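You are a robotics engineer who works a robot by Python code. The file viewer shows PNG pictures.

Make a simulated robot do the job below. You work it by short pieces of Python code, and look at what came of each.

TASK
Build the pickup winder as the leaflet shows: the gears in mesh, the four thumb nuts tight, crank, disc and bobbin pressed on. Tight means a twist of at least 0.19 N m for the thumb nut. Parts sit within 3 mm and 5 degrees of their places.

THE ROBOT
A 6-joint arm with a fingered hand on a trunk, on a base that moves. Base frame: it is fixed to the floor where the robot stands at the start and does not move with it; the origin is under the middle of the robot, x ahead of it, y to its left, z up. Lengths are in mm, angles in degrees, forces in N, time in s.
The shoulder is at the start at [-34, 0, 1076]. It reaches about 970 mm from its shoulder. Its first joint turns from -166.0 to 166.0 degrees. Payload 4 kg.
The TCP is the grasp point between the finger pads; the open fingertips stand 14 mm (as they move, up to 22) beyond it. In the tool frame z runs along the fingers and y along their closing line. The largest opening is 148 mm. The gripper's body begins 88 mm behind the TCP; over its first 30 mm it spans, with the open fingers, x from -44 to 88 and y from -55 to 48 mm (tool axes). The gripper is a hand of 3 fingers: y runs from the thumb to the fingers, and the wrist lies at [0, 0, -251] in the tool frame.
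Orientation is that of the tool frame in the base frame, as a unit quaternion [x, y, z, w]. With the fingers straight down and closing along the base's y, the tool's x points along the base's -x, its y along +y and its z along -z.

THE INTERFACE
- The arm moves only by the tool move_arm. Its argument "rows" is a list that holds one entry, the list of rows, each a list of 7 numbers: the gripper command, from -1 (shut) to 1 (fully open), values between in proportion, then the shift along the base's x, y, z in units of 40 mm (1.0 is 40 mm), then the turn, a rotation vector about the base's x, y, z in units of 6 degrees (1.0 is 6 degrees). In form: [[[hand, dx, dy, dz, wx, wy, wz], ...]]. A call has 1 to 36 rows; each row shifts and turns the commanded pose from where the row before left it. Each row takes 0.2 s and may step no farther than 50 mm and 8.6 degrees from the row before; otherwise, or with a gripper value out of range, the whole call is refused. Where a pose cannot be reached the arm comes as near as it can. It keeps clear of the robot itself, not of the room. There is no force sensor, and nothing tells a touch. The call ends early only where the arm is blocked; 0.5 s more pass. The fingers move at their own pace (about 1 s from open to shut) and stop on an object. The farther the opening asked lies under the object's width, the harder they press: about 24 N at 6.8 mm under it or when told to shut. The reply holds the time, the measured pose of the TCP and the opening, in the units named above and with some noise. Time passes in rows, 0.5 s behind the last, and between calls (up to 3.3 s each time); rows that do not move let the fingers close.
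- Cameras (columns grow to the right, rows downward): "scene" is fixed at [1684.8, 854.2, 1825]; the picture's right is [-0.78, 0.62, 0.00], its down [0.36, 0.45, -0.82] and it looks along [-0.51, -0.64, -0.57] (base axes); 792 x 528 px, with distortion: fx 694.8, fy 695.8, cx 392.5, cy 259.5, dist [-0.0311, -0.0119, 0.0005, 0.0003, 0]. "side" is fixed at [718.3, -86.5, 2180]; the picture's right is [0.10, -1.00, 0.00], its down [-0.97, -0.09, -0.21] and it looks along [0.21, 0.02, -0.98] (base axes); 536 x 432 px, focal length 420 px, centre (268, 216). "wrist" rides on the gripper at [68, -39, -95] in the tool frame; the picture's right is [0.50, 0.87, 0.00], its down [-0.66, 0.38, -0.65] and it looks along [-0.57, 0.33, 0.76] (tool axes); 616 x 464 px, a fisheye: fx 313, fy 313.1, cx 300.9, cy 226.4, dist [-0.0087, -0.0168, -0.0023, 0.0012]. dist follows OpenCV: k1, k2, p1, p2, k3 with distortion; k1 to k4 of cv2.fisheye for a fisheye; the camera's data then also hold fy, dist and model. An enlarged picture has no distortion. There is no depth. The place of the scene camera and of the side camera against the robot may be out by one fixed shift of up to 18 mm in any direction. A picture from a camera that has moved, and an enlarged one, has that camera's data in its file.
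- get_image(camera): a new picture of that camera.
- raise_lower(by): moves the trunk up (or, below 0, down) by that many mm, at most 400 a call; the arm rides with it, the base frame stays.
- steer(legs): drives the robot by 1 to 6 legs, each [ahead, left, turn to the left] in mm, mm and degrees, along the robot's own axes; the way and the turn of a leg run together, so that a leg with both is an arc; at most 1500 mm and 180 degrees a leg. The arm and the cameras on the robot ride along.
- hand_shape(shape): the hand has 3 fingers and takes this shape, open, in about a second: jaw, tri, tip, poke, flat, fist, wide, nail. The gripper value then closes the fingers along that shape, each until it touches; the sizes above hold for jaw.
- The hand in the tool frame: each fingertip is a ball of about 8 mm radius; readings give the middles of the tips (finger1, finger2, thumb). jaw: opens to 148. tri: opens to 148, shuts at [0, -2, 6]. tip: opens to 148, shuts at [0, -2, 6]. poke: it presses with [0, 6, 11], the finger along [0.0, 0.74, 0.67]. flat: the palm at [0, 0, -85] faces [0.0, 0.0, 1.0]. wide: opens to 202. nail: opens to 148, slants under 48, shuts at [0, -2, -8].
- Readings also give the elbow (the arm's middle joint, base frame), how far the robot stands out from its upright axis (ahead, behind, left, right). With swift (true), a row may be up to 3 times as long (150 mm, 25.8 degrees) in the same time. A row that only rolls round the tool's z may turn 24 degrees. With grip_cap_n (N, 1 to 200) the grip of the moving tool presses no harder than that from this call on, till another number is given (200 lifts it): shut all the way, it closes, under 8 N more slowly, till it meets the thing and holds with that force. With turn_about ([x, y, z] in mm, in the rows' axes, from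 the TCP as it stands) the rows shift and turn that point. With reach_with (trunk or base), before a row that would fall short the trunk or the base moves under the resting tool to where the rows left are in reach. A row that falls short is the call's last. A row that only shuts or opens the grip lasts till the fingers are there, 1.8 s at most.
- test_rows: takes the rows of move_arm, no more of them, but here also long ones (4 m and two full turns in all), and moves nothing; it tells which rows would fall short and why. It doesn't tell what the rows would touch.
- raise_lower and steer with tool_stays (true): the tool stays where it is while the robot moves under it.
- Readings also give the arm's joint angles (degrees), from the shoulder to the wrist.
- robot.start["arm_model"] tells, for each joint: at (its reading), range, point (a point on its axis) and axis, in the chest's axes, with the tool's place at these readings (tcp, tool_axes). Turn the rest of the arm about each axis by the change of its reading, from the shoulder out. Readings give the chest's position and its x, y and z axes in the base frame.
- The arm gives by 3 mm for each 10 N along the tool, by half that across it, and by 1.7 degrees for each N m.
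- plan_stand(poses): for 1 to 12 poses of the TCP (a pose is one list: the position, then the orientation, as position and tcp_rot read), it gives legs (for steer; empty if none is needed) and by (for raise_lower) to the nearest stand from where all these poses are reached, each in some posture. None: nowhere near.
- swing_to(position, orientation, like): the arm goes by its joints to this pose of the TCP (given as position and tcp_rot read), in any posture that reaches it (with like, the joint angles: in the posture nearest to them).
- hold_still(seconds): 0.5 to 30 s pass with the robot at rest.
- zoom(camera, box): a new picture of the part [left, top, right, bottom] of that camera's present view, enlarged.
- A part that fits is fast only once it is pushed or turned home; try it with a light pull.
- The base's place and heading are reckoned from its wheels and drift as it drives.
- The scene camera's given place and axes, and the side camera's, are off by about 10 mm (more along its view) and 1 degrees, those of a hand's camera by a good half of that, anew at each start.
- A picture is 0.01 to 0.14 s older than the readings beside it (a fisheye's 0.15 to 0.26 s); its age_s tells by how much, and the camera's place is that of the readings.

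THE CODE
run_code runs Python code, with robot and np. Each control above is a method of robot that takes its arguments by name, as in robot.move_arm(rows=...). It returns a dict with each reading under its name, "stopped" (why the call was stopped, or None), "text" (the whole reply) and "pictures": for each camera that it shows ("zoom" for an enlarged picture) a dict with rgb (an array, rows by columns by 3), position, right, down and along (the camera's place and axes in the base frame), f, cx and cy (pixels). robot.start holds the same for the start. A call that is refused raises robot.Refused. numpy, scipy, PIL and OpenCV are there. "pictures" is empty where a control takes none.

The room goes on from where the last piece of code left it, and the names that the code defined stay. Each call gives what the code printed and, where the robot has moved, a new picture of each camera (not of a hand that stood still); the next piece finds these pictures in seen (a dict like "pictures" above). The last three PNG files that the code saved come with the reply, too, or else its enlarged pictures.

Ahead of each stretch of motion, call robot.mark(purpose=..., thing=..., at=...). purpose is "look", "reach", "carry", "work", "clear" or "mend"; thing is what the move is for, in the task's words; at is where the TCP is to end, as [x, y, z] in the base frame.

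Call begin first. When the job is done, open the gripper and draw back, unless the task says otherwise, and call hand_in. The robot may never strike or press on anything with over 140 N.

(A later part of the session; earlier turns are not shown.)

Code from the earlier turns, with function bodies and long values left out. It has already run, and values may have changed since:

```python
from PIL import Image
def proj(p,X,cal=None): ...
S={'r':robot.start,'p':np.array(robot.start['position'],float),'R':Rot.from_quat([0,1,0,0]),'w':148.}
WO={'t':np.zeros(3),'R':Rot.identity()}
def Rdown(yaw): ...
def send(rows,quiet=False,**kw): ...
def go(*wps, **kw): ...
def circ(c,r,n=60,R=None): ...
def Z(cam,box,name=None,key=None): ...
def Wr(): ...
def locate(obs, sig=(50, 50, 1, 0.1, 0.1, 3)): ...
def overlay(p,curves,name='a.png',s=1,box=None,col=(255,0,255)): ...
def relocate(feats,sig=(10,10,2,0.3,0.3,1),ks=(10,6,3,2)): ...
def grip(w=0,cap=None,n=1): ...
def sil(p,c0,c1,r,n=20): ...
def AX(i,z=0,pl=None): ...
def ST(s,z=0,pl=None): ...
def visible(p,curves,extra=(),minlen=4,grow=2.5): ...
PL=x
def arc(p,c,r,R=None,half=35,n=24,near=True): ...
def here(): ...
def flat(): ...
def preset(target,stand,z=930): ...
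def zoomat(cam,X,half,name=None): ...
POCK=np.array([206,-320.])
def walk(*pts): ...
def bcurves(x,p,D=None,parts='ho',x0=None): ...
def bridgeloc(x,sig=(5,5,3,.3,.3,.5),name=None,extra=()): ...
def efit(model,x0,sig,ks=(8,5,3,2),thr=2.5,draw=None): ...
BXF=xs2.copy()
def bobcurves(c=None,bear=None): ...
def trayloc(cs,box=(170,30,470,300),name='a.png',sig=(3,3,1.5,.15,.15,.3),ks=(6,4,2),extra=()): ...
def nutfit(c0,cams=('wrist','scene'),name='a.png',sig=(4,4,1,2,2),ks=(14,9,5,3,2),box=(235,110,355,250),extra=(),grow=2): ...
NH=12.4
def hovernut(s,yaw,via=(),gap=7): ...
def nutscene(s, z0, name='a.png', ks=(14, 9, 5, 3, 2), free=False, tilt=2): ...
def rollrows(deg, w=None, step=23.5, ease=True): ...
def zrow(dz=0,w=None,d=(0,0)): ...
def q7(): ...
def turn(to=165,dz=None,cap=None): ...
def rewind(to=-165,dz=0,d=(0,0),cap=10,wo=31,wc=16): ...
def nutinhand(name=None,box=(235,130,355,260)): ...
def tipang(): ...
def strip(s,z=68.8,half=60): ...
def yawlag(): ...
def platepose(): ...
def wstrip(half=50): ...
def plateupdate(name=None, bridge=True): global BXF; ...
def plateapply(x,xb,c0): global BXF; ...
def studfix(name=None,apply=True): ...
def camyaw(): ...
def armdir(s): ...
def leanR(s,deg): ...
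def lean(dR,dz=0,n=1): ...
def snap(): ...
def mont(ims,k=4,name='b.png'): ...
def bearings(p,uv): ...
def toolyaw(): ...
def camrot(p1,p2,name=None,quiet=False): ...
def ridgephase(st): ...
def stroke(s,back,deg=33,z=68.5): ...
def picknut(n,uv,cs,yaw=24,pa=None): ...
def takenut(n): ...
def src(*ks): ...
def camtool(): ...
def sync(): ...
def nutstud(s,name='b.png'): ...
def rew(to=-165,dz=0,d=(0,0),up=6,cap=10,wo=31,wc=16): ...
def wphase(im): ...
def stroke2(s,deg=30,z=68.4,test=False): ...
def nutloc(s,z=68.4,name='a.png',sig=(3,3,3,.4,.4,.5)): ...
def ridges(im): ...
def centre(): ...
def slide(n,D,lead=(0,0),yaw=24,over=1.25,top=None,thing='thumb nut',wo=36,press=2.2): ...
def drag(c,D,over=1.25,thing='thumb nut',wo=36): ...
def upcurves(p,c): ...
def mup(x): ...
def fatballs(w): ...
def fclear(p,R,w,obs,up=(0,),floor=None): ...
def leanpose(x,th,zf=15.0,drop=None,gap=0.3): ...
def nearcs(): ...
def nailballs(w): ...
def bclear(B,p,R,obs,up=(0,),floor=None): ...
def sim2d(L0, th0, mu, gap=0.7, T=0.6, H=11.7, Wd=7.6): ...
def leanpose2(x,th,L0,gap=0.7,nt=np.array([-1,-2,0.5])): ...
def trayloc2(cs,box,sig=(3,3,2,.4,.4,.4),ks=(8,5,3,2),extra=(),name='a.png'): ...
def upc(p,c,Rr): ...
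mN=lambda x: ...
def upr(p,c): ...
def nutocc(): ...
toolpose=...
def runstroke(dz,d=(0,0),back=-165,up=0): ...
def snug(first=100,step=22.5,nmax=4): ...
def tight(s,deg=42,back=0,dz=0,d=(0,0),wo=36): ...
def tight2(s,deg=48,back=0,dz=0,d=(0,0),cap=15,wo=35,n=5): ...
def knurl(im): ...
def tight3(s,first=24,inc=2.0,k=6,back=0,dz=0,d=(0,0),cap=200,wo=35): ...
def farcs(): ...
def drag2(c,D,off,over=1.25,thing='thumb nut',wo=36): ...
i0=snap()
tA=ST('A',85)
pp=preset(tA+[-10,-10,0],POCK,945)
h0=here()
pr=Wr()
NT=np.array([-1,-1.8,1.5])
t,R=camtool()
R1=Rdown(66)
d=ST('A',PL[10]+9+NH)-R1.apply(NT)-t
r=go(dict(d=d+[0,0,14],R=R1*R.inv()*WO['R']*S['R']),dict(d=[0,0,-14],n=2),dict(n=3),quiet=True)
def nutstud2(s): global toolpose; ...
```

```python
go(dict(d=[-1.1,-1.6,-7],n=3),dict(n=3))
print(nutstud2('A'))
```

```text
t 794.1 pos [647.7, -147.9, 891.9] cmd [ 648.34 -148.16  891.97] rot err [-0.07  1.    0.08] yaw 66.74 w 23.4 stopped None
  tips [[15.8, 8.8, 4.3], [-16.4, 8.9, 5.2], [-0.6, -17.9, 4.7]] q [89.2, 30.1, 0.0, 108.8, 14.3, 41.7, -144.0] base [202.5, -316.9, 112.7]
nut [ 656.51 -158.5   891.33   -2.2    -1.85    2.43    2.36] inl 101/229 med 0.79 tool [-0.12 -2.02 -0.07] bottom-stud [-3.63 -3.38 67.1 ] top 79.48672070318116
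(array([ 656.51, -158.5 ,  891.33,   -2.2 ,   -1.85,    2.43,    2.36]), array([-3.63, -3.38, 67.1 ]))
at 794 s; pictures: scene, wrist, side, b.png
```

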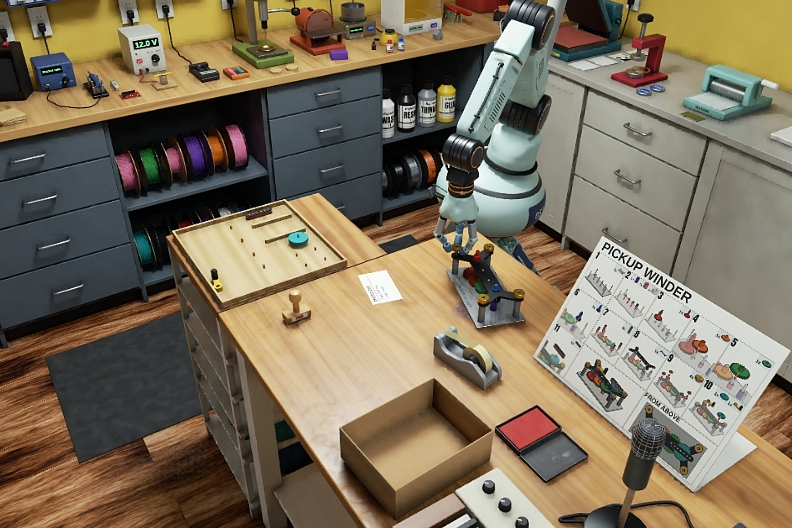

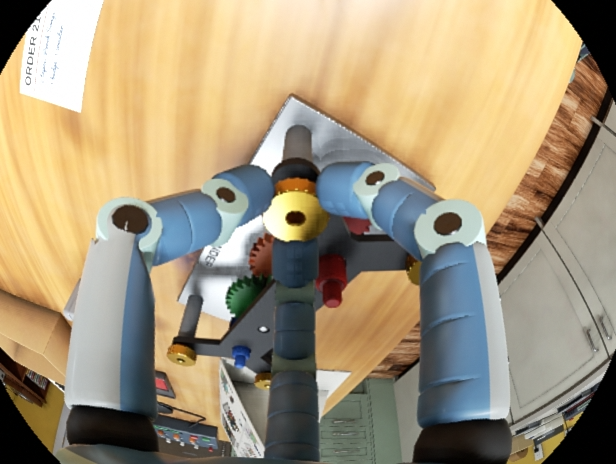

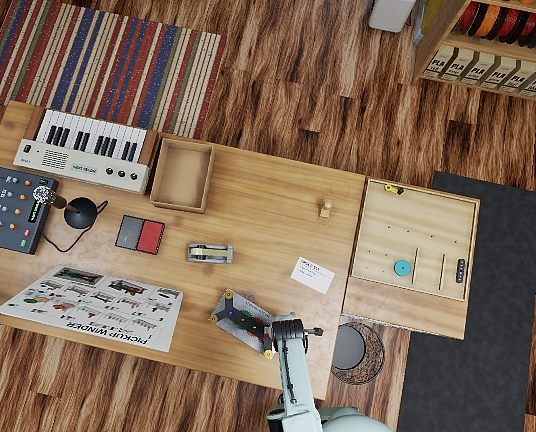

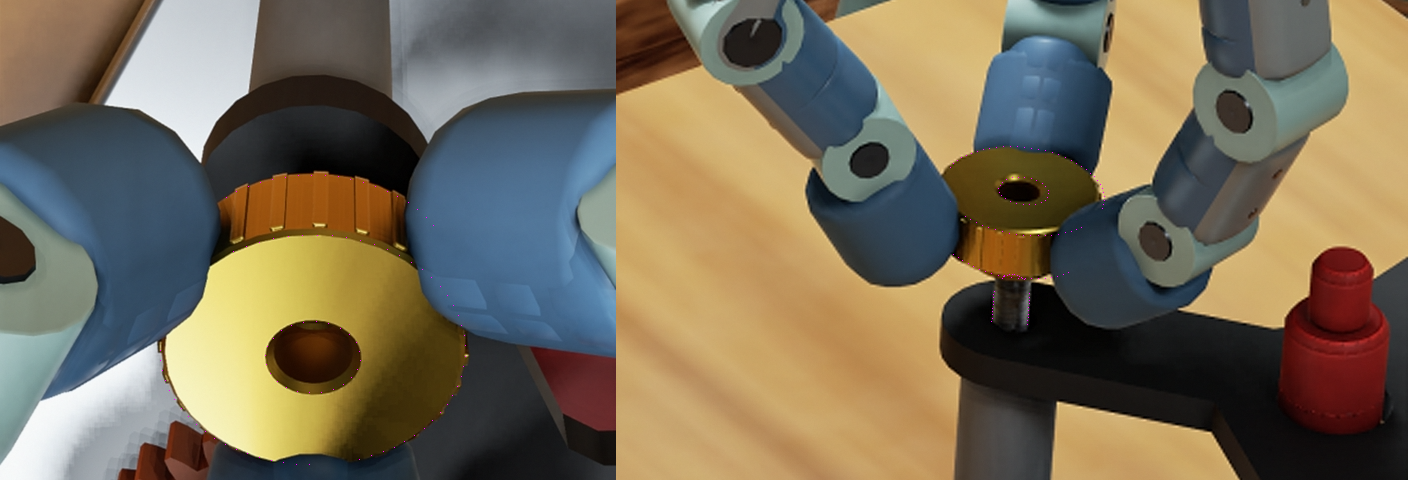

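```python
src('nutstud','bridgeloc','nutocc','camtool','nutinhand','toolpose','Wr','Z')
print(WO['R'].as_rotvec(degrees=True),WO['t'], ST('A',67), camtool()[0], toolpose()[0])
```

```text
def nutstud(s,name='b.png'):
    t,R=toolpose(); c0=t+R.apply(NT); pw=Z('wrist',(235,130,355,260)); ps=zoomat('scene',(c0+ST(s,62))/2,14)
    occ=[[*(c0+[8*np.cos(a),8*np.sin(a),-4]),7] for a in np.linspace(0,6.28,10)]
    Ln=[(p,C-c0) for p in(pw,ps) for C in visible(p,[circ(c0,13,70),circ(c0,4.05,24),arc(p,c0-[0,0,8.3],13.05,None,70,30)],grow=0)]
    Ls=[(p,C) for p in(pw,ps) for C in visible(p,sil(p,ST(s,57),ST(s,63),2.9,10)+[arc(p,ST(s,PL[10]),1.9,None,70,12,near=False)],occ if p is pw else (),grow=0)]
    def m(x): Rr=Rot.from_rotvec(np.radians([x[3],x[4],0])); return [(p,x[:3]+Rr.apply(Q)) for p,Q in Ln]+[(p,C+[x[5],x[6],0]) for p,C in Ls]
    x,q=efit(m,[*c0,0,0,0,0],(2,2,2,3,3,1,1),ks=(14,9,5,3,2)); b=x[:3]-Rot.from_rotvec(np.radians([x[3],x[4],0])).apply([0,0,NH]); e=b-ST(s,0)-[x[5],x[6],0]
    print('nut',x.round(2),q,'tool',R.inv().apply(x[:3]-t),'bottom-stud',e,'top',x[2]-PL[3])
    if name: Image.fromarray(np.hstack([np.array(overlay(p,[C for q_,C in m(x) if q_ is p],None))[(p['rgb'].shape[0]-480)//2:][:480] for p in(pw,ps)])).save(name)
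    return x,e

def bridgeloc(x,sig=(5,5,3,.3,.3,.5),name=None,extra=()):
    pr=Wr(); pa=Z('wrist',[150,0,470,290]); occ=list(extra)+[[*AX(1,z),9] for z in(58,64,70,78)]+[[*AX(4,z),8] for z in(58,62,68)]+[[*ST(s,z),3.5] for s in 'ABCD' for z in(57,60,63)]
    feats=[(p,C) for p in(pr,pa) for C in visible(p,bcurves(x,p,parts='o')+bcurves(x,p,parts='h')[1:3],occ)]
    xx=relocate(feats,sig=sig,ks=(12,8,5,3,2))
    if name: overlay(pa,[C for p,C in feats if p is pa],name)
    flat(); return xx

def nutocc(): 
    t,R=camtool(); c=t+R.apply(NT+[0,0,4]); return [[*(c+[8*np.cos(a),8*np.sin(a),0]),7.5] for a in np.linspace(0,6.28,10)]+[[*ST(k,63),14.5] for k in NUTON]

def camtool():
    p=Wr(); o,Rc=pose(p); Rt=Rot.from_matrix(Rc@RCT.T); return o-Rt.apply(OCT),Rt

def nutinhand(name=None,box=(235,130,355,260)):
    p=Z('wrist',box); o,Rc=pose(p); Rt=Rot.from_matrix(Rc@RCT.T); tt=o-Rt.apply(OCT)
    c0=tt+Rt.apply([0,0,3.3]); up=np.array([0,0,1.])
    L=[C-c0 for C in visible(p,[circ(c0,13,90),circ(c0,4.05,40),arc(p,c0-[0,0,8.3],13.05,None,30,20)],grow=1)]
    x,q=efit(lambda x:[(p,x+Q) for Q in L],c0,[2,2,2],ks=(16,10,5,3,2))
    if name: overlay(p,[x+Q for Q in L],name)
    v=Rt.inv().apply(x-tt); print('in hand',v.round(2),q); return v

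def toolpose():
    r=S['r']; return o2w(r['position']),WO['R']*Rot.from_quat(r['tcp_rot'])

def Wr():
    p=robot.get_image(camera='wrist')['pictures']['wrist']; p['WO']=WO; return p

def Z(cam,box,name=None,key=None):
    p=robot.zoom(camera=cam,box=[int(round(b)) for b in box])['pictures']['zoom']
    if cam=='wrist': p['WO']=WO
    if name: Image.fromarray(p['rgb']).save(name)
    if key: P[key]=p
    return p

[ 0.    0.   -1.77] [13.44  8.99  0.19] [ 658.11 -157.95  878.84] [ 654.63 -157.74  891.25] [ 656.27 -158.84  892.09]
at 794 s; pictures: none, as the robot has not moved
```

```python
save=(WO['R'],WO['t'].copy())
pr=Wr(); pa=Z('wrist',[150,60,470,400])
occ=nutocc()+[[*AX(1,z),9] for z in(58,64,70,78)]+[[*AX(4,z),8] for z in(58,62,68)]
cv=visible(pa,bcurves(BXF,pa,parts='o')+bcurves(BXF,pa,parts='h')[1:3],occ)+[circ(ST(k,68.3),13,40) for k in 'BCD']+[circ(AX(1,81.8),4.7,20),circ(AX(4,71),4.6,20)]+sil(pa,ST('A',2),ST('A',45),8,20)
im=overlay(pa,cv,'a.png')
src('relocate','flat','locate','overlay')
```

```text
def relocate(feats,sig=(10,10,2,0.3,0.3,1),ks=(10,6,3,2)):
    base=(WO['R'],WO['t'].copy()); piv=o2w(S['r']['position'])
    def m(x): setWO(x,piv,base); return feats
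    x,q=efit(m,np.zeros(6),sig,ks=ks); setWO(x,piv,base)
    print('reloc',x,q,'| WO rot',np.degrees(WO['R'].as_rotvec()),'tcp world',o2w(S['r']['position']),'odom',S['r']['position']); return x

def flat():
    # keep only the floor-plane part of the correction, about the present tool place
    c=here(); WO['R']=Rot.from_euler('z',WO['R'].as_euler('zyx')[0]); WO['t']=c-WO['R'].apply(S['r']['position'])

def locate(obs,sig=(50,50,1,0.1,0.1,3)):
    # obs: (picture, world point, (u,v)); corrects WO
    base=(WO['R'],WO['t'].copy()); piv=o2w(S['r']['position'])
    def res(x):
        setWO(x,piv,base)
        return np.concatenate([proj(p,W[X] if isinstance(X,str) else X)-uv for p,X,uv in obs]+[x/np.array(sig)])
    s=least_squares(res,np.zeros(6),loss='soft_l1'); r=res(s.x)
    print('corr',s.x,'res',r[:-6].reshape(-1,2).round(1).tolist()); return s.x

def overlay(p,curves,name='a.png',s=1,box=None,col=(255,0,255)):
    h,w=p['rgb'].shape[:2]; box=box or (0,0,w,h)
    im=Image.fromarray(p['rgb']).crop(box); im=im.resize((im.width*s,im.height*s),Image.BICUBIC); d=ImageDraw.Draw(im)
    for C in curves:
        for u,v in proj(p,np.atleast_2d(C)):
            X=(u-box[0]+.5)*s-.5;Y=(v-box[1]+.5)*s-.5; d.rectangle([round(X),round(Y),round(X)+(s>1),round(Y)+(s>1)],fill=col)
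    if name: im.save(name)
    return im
at 794 s; pictures: a.png
```

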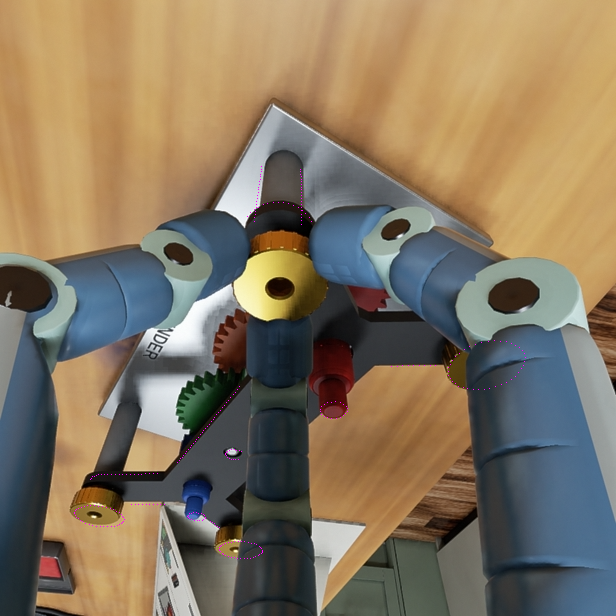

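```python
for k in 'BCD': print(k,proj(pa,ST(k,68.3)))
pz1=zoomat('wrist',AX(1,75),22) if False else None
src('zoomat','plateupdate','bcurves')
b1=Z('wrist',(260,85,330,200)); b2=Z('wrist',(300,245,370,315)); b3=Z('wrist',(155,300,275,385))
Image.fromarray(np.hstack([np.array(Image.fromarray(b['rgb']).resize((616,616))) for b in(b1,b2,b3)])).save('a.png'); print([b['rgb'].shape for b in(b1,b2,b3)])
```

```text
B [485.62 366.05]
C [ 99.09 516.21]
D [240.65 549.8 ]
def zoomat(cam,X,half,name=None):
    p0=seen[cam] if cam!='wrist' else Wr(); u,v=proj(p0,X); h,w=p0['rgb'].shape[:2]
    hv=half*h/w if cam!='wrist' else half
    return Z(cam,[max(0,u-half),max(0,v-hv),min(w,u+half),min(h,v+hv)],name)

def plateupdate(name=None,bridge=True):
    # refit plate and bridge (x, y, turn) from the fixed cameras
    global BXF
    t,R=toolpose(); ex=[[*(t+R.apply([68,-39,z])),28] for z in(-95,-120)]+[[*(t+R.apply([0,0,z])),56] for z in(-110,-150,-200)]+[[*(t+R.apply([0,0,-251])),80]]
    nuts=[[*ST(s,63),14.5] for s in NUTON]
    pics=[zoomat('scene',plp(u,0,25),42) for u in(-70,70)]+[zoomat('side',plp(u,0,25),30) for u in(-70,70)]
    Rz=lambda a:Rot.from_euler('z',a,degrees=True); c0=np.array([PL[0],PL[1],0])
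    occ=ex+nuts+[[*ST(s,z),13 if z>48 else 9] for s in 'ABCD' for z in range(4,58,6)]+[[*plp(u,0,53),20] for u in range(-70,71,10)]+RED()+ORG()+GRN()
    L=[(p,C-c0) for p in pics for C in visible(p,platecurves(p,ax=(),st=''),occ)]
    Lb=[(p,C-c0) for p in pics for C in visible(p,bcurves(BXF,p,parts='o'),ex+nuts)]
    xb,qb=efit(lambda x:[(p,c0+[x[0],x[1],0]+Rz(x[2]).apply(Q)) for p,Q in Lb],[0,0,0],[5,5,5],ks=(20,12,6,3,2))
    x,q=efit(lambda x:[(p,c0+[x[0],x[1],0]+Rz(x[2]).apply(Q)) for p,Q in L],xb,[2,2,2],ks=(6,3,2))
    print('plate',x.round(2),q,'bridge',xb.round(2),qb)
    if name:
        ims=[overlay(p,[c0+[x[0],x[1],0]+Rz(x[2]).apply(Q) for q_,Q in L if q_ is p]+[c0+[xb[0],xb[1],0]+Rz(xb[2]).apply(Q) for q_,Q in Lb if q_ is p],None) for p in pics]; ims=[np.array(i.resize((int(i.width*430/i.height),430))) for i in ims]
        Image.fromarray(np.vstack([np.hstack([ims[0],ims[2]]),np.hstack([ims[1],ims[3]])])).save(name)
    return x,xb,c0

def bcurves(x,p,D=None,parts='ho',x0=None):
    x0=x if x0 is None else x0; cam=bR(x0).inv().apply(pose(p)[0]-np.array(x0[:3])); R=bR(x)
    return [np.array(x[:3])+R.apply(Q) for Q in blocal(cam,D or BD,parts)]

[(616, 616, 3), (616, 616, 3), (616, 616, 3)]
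at 794 s; pictures: a.png
```

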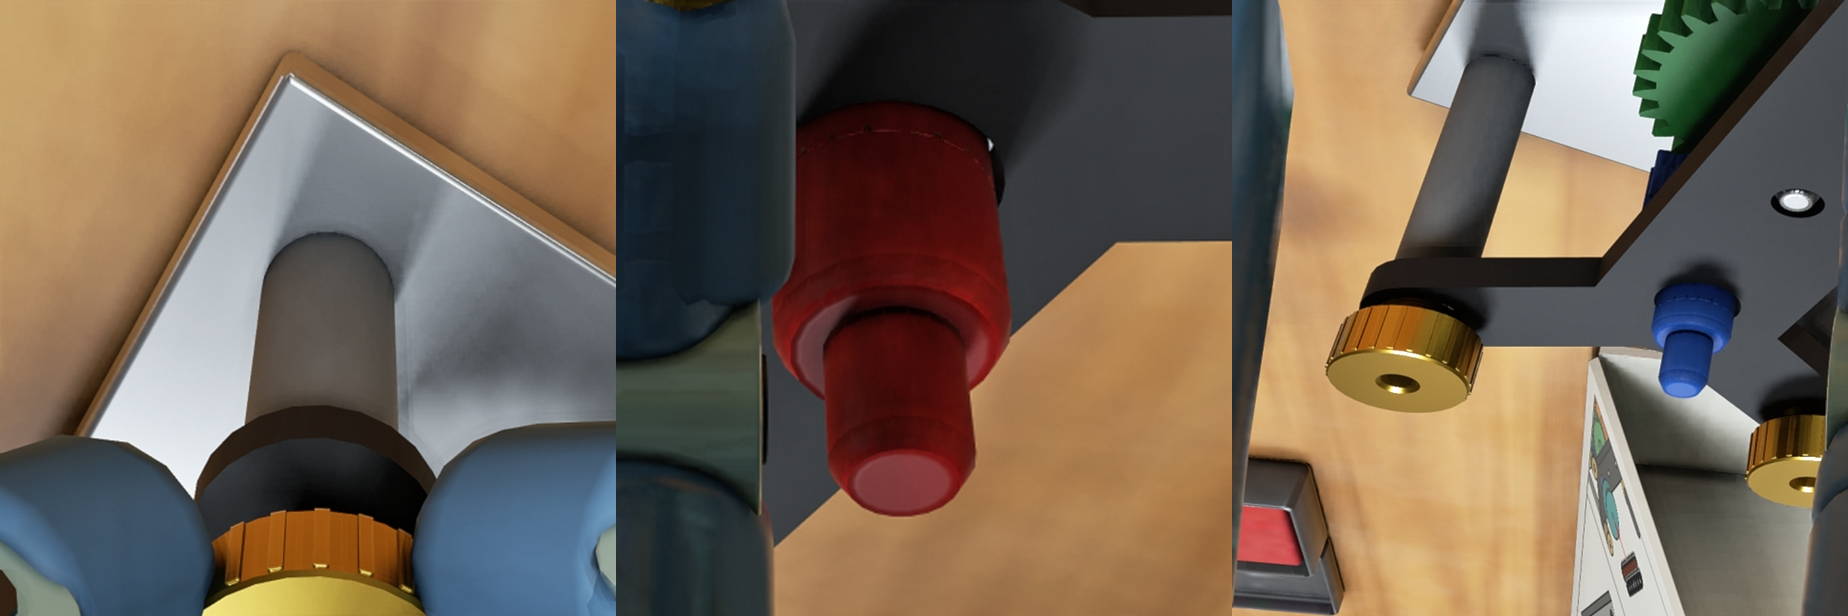

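```python
locate([(b2,AX(1,81.8),(900-616,482)),(b3,ST('C',68.3),(1398-1232,383)),(b3,AX(4,71),(1683-1232,390)),(b3,ST('D',68.3),(1808-1232,485)),(b1,ST('A',0),(327,290)),(b3,AX(3,56),(1797-1232,201))],sig=(5,5,3,.5,.5,1.5))
feats=[(b1,C) for C in sil(b1,ST('A',2),ST('A',34),8,20)+[arc(b1,ST('A',0),8,None,60,20)]+[arc(b1,ST('A',56),12.0,None,45,20)][:0]]
feats+=[(p,C) for p in(pr,pa,b1,b3) for C in visible(p,bcurves(BXF,p,parts='o')+bcurves(BXF,p,parts='h')[1:3],occ)]
feats+=[(b3,circ(ST('C',68.3),4.05,20)),(b3,circ(ST('C',68.3),13,50))]+[(b2,C) for C in sil(b2,AX(1,72),AX(1,78),4.7,10)]+[(b3,C) for C in sil(b3,AX(4,64),AX(4,69),4.6,10)]
relocate(feats,sig=(3,3,3,.4,.4,.8),ks=(8,5,3,2))
Image.fromarray(np.hstack([np.array(overlay(p,[C for q,C in feats if q is p],None)) for p in(b1,b2,b3)])).save('a.png')
print(camtool()[0]-ST('A',0)); print(nutstud2('A'))
```

```text
corr [ 0.59  0.6  -1.08  0.19 -0.33  0.87] res [[0.3, -0.2], [0.3, -0.0], [-1.4, -3.3], [1.2, 0.2], [-0.1, 0.1], [-1.1, 4.8]]
reloc [ 0.37 -1.14  3.86 -0.82  0.09  0.23] inl 357/529 med 0.42 | WO rot [-0.63 -0.25 -0.67] tcp world [ 657.22 -159.37  894.88] odom [647.7, -147.9, 891.9]
[-2.54 -0.37 82.18]
nut [ 657.23 -157.58  892.27   -1.29   -1.36    2.4     2.33] inl 99/230 med 0.53 tool [-1.37 -1.19  1.75] bottom-stud [-2.99 -2.23 68.03] top 80.42758994302233
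(array([ 657.23, -157.58,  892.27,   -1.29,   -1.36,    2.4 ,    2.33]), array([-2.99, -2.23, 68.03]))
at 794 s; pictures: a.png, b.png
```

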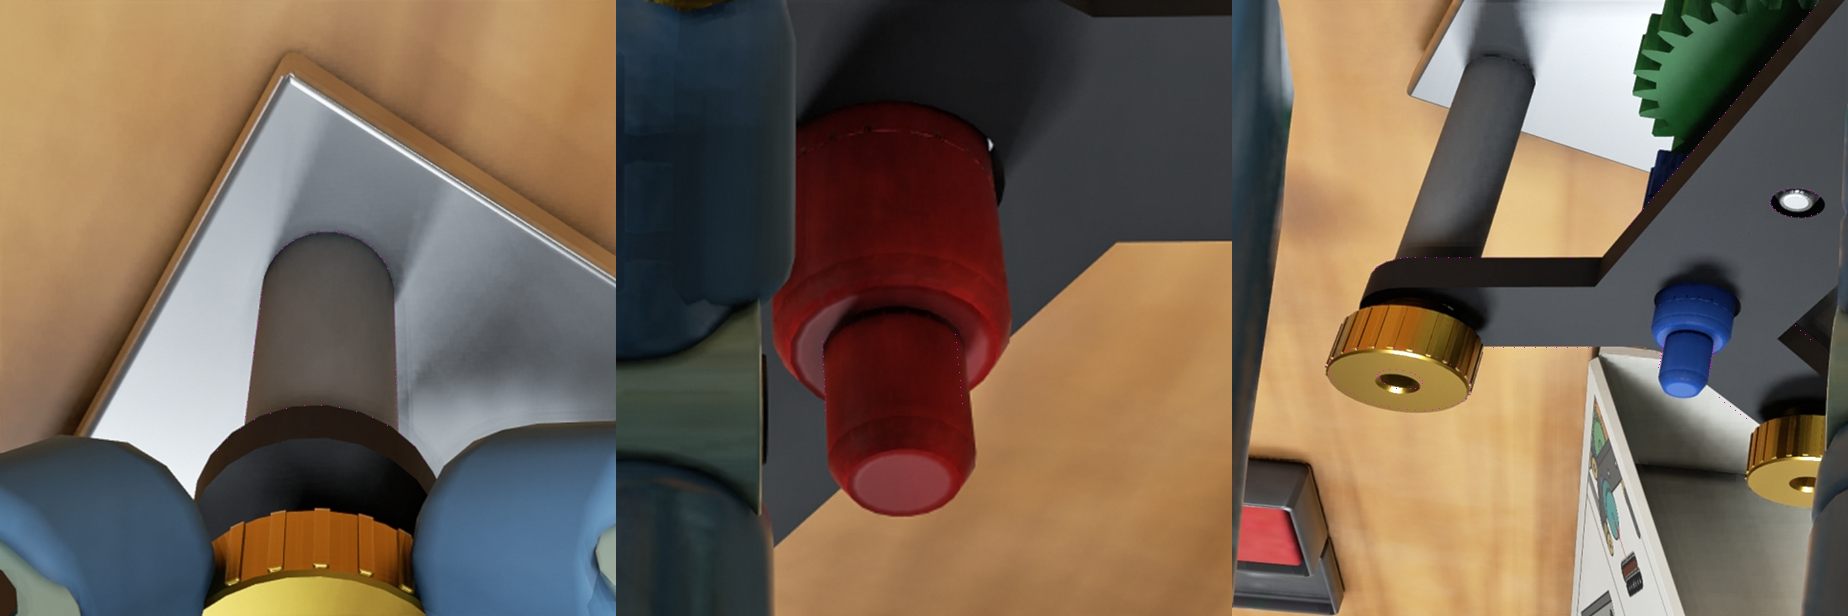

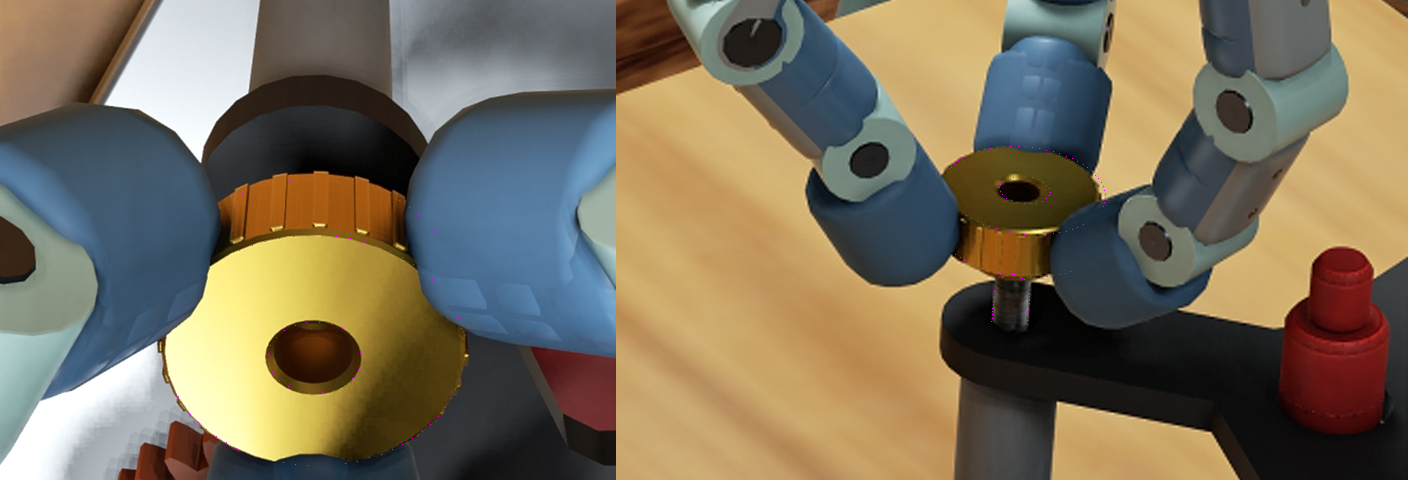

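```python
v=nutinhand('b.png'); tt,Rt=camtool(); print('wrist: nut-stud',tt+Rt.apply(v)-ST('A',0))
ps=zoomat('scene',ST('A',68),10); c0=ST('A',79.7)
L=[C-c0 for C in visible(ps,[circ(c0,13,90),circ(c0,4.05,40),arc(ps,c0-[0,0,8.3],13.05,None,60,30)],grow=1)]
rt=np.array([-.78,.62,0])
x,q=efit(lambda x:[(ps,c0+rt*x[0]+[0,0,x[1]]+Q) for Q in L],[0,0],[2,2],ks=(14,9,5,3,2)); print('scene nut lateral, dz',x,q)
Ls=sil(ps,ST('A',57),ST('A',63),2.9,12)+sil(ps,ST('A',32),ST('A',42),8,12)
xs,q=efit(lambda x:[(ps,C+rt*x[0]) for C in Ls],[0],[2],ks=(9,5,3,2)); print('scene stud lateral',xs,q)
overlay(ps,[c0+rt*x[0]+[0,0,x[1]]+Q for Q in L]+[C+rt*xs[0] for C in Ls],'a.png')
```

```text
in hand [-1.42 -0.68  3.  ] inl 39/115 med 0.61
wrist: nut-stud [-1.32  0.62 79.17]
scene nut lateral, dz [0.14 0.95] inl 53/111 med 0.80
scene stud lateral [0.6] inl 32/48 med 0.43
at 794 s; pictures: b.png, a.png
```

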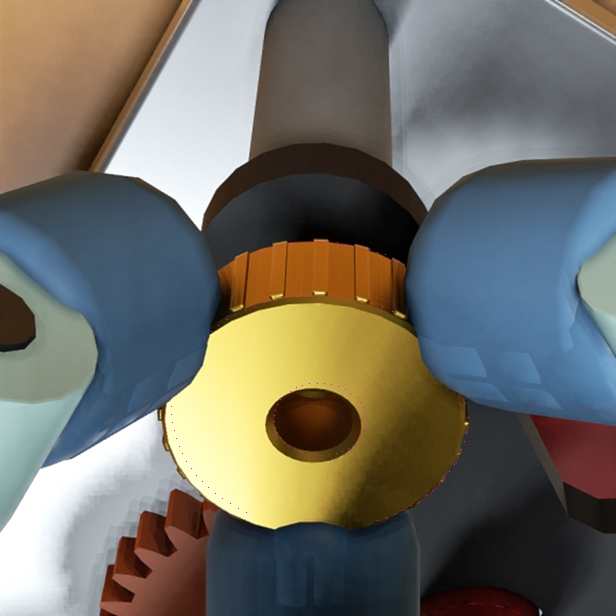

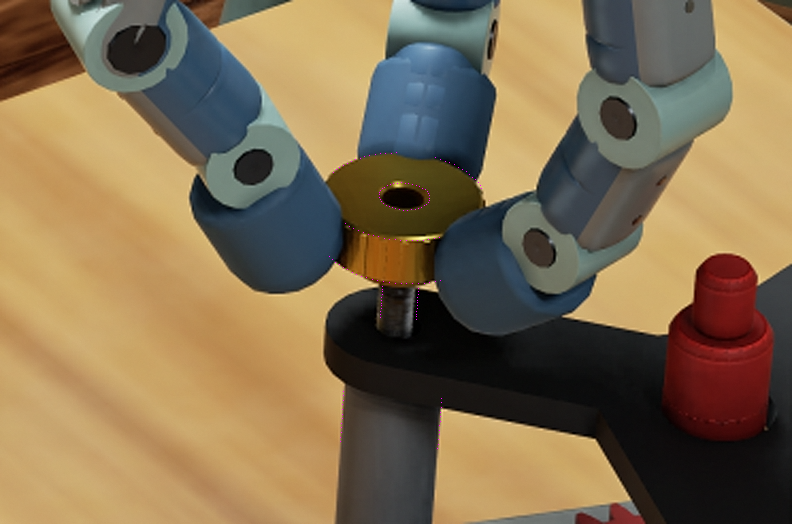

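```python
flat()
go(dict(d=[0.4,0.7,-7.2],n=4),dict(n=3))
nutscene('A',72.7); Image.fromarray(snap()).save('b.png'); print(tipang(),q7())
```

```text
t 795.6 pos [649.3, -147.1, 885.1] cmd [ 648.73 -147.45  884.77] rot err [-0.07  1.    0.08] yaw 66.74 w 22.9 stopped None
  tips [[14.5, 8.8, 5.1], [-14.3, 7.7, 4.2], [0.4, -16.4, 4.5]] q [89.0, 31.0, 0.0, 108.8, 14.5, 40.8, -144.1] base [202.5, -316.9, 112.7]
nut A top 72.20 [-0.03  0.03] [-0.  -0.2] inl 54/94 med 0.55
(array([1.3, 1.7, 1.4]), np.float64(1.4), np.float64(16.5)) -144.1
at 796 s; pictures: scene, wrist, side, a.png, b.png
```

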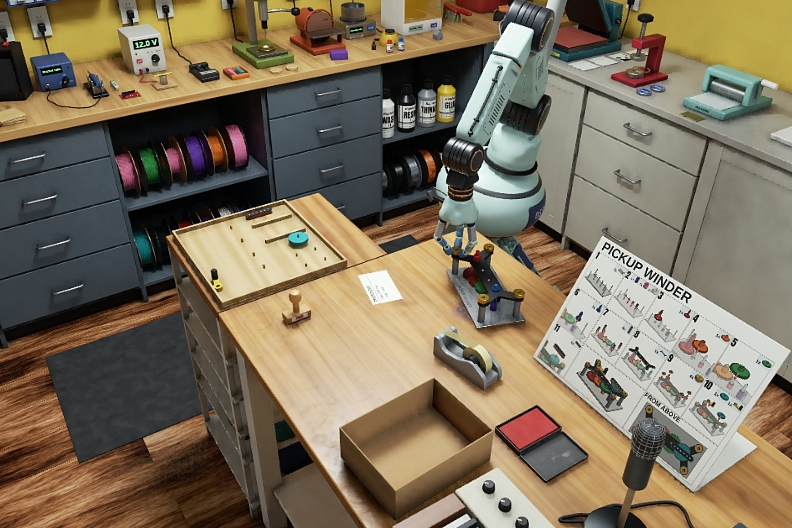

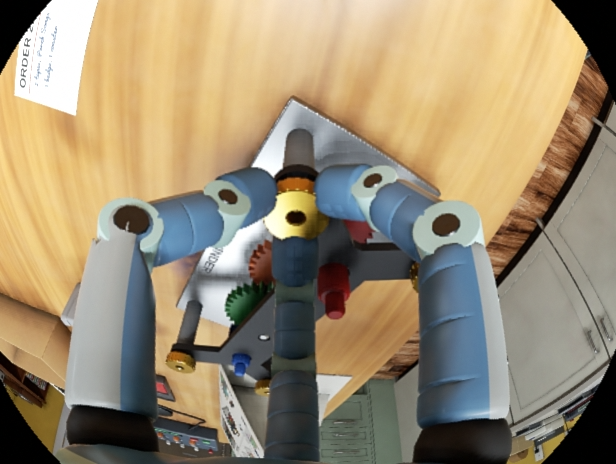

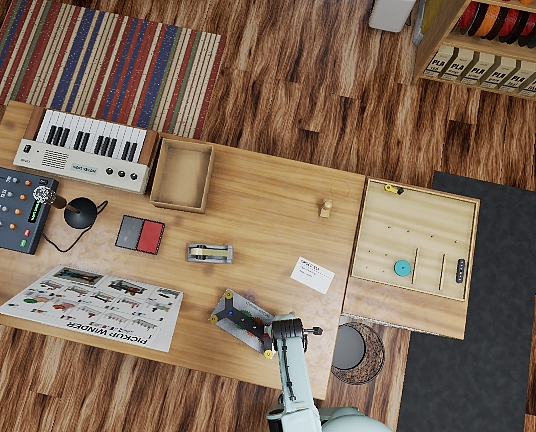

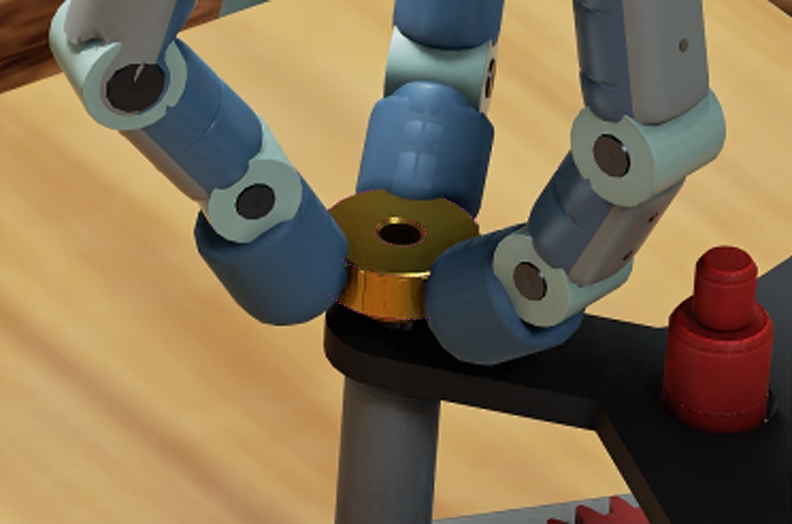

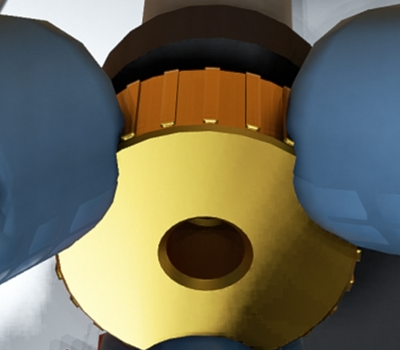

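```python
robot.mark(purpose='work',thing='thumb nut',at=[float(v) for v in S['p']])
q0=q7(); a=snap()
r=send(zrow(-0.3)+rollrows(165-q7())+zrow(0)*3); turnA=q7()-q0
nutscene('A',71.6); print(tipang(),q7(),turnA); mont([a,snap()],2,'b.png') if False else Image.fromarray(np.hstack([a,snap()])).save('b.png')
```

```text
t 799.5 pos [649.0, -147.3, 885.1] cmd [ 648.73 -147.45  884.47] rot err [-0.53  0.52  0.01] yaw 117.58 w 21.5 stopped None
  tips [[14.5, 7.4, 5.4], [-15.1, 7.8, 5.0], [0.1, -17.2, 3.9]] q [89.2, 31.0, 0.0, 108.8, 15.0, 40.9, 164.4] base [202.5, -316.9, 112.7]
nut A top 71.45 [-0.03  0.03] [-0.1 -0.7] inl 40/57 med 0.32
(array([-3. ,  2.7,  0.3]), np.float64(0.0), np.float64(16.8)) 164.4 308.5
at 800 s; pictures: scene, wrist, side, a.png, b.png
```

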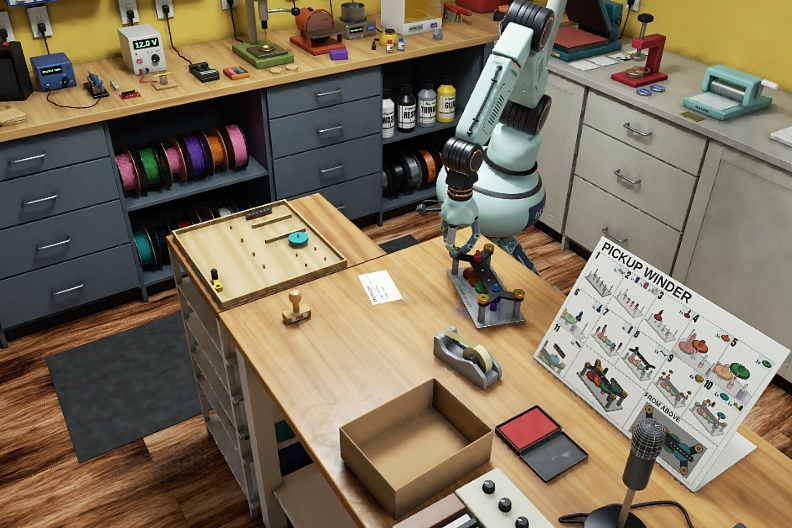

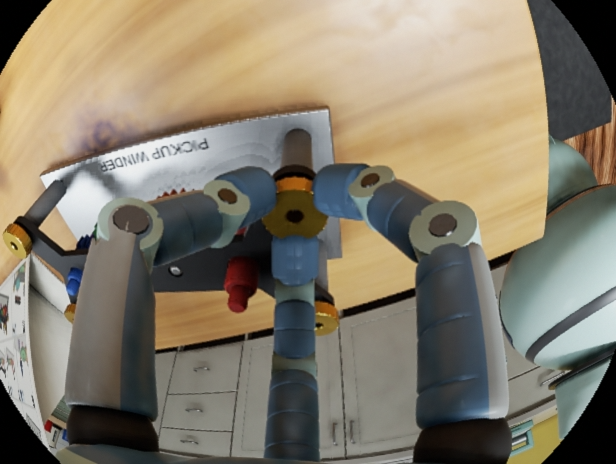

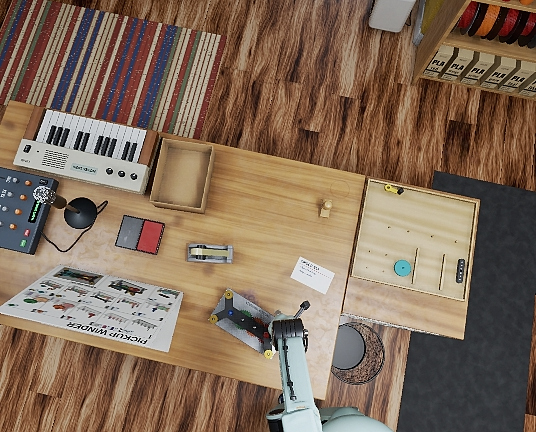

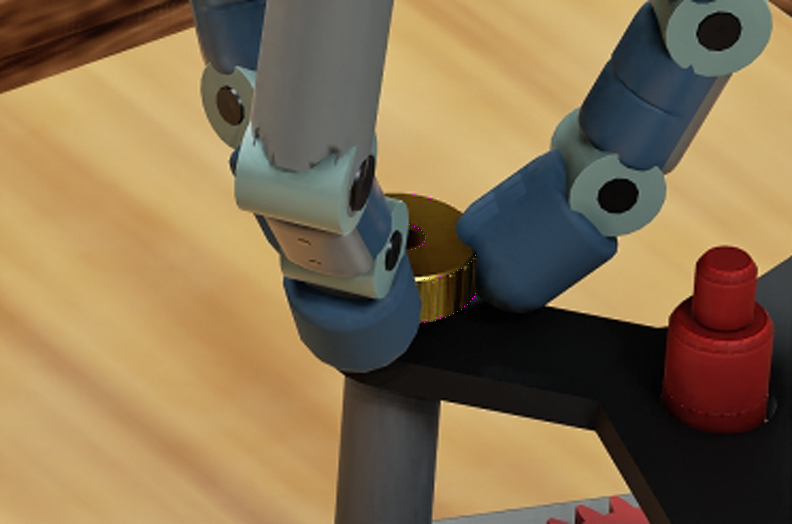

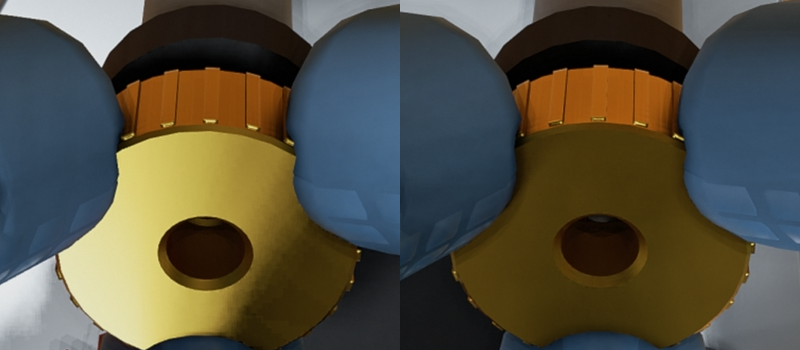

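```python
send(zrow(0,31),quiet=True); r=send(zrow(6)+rollrows(-140-q7())+zrow(-6)+zrow(0)*3)
e=nutloc('A',71.45); nutscene('A',71.4,'b.png')
```

```text
t 804.6 pos [648.5, -145.9, 885.2] cmd [ 648.73 -147.45  884.47] rot err [-0.06  0.86 -0.12] yaw 61.85 w 31.1 stopped None
  tips [[19.8, 10.7, 5.8], [-19.6, 11.6, 4.4], [0.2, -23.6, 6.2]] q [89.1, 31.1, 0.0, 108.6, 14.8, 41.3, -139.7] base [202.5, -316.9, 112.7]
in hand [-0.19 -2.12  2.22] inl 67/150 med 0.59
corr [-0.75 -1.41 -1.09 -0.    0.   -0.  ] res [[0.0, -0.0]]
reloc [-0.27  1.5  -1.75  0.42 -0.44 -1.09] inl 182/268 med 0.56 | WO rot [ 0.42 -0.43 -1.76] tcp world [ 657.03 -157.29  885.34] odom [648.5, -145.9, 885.2]
hand axis - stud [ 0.05  1.62 72.74]
nut A top 71.34 [-0.01 -0.  ] [0.1 0.1] inl 100/142 med 0.41
at 805 s; pictures: scene, wrist, side, a.png, b.png
```

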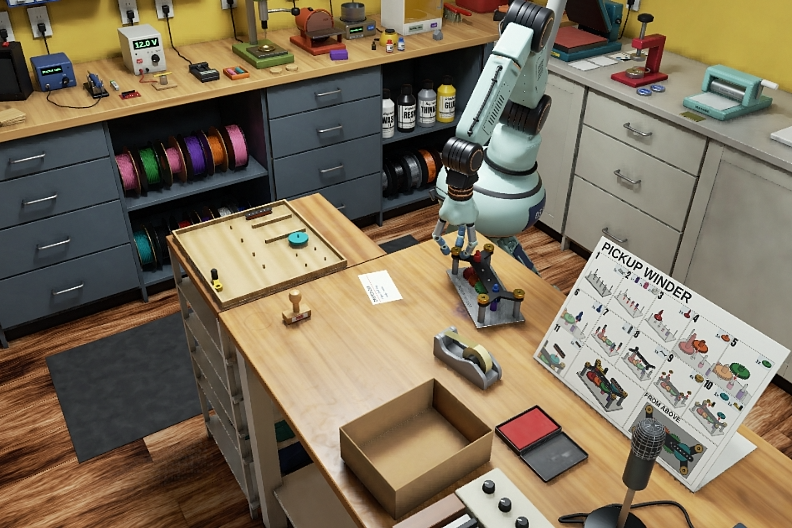

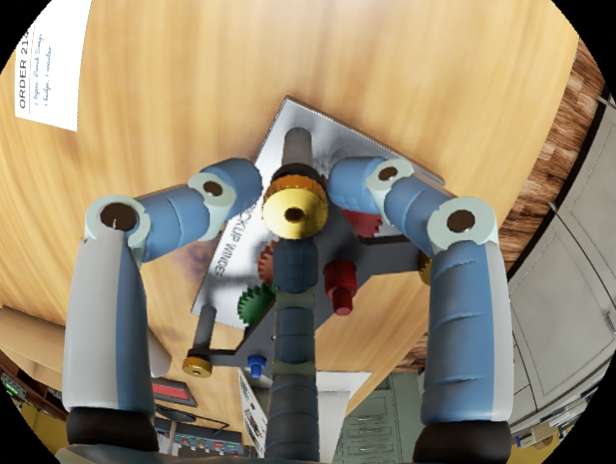

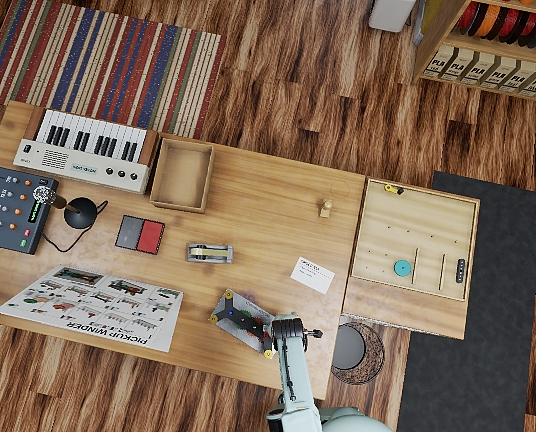

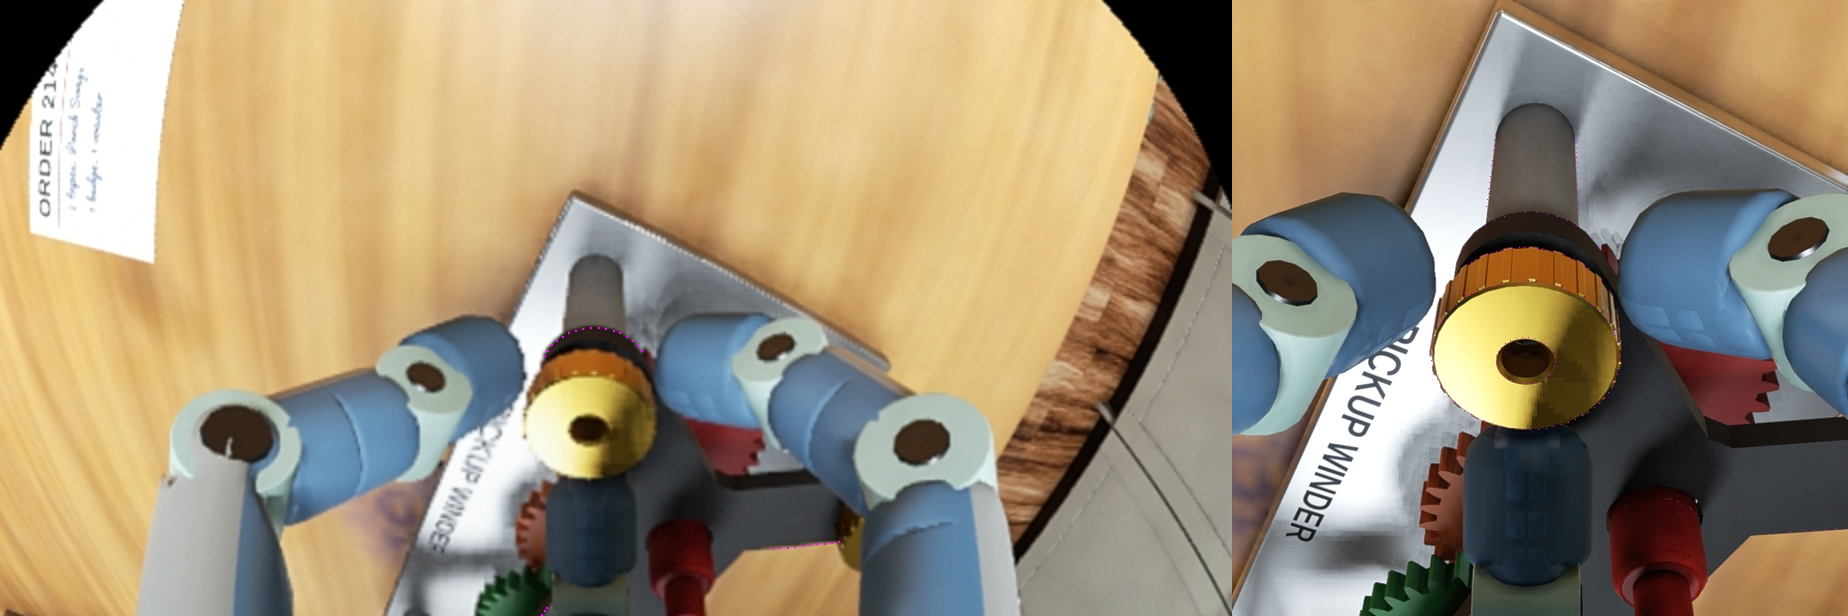

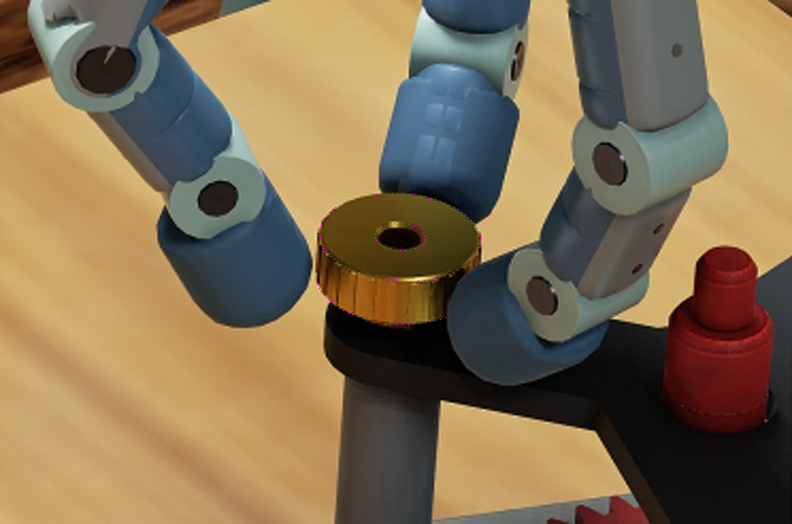

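```python
ims=runstroke(0,(0,-0.9),back=-140,up=6); nutscene('A',70.5,None)
ims+=runstroke(0,back=-140,up=6); send(zrow(0),quiet=True); nutscene('A',69.65,'b.png'); e=nutloc('A',69.65,None); mont(ims,4)
```

```text
turned 23.0 164.8 (array([ 3.9,  4.4, -1.2]), np.float64(2.3), np.float64(18.3)) [4.3 4.5]
nut A top 70.52 [-0.01 -0.01] [0.3 0.1] inl 88/130 med 0.40
turned 24.0 164.6 (array([1.9, 1. , 0.6]), np.float64(1.2), np.float64(18.2)) [-4.8  2.6]
nut A top 69.70 [ 0.03 -0.06] [0.4 0.1] inl 92/130 med 0.40
in hand [-0.96 -1.56  3.81] inl 84/143 med 0.33
corr [-1.57 -1.66 -1.29 -0.    0.    0.  ] res [[0.0, -0.0]]
reloc [-0.17  0.54 -0.6   0.05 -0.38 -1.  ] inl 182/289 med 0.53 | WO rot [ 0.05 -0.38 -1.67] tcp world [ 656.87 -161.21  885.49] odom [649.1, -148.6, 884.4]
hand axis - stud [ 0.34 -0.16 73.45]
at 824 s; pictures: scene, wrist, side, b.png
```

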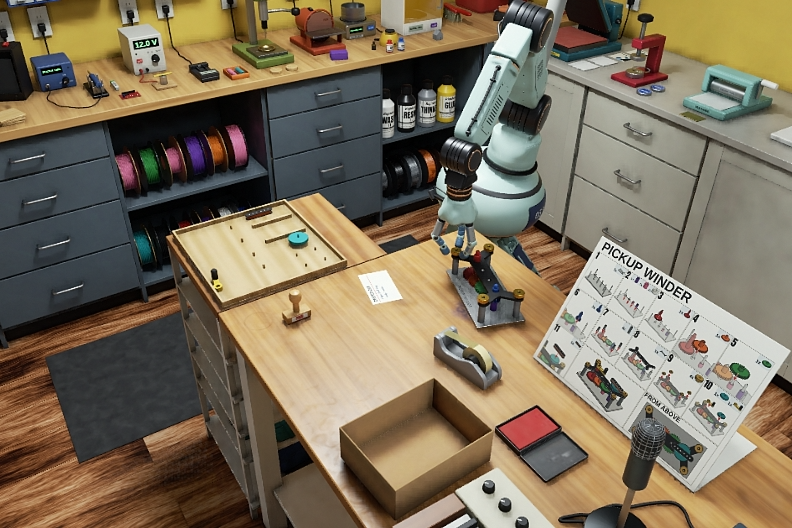

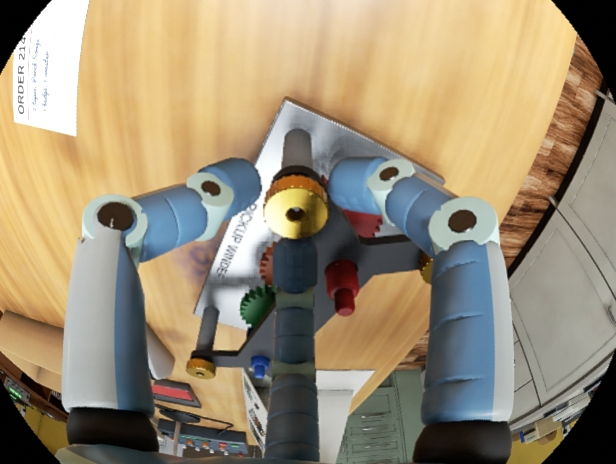

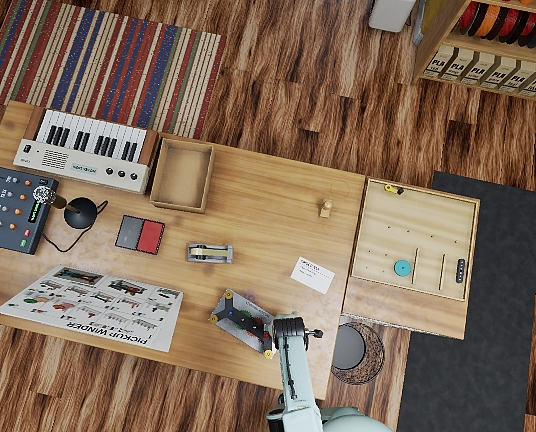

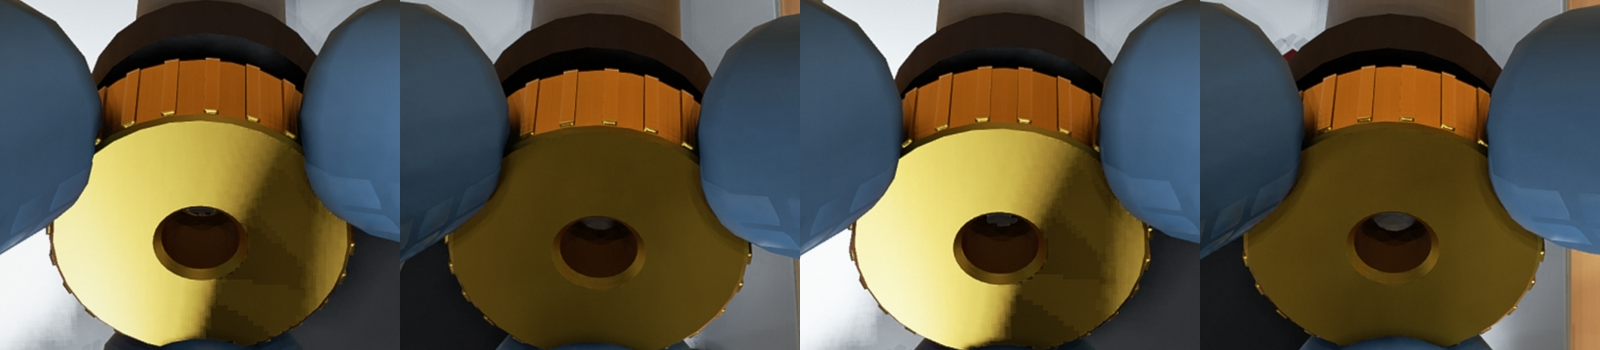

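```python
send(zrow(-0.8),quiet=True)
ims=runstroke(0,back=-140,up=6); send(zrow(0),quiet=True); nutscene('A',68.85,'b.png'); e=nutloc('A',68.85,None); mont(ims+[snap()],3)
```

```text
turned 23.4 164.3 (array([-0.3,  6.3,  1.3]), np.float64(2.4), np.float64(17.9)) [-1.9  4. ]
nut A top 68.84 [-0.01 -0.02] [0.3 0.1] inl 101/134 med 0.40
in hand [-0.92 -1.98  4.54] inl 74/150 med 0.56
corr [-1.99 -0.74 -0.61 -0.    0.   -0.  ] res [[0.0, -0.0]]
reloc [-0.12  1.41 -1.71  0.28 -0.4  -1.15] inl 173/260 med 0.54 | WO rot [ 0.28 -0.39 -1.82] tcp world [ 655.92 -157.42  885.45] odom [648.5, -146.6, 884.8]
hand axis - stud [-0.    0.35 72.99]
at 834 s; pictures: scene, wrist, side, b.png
```

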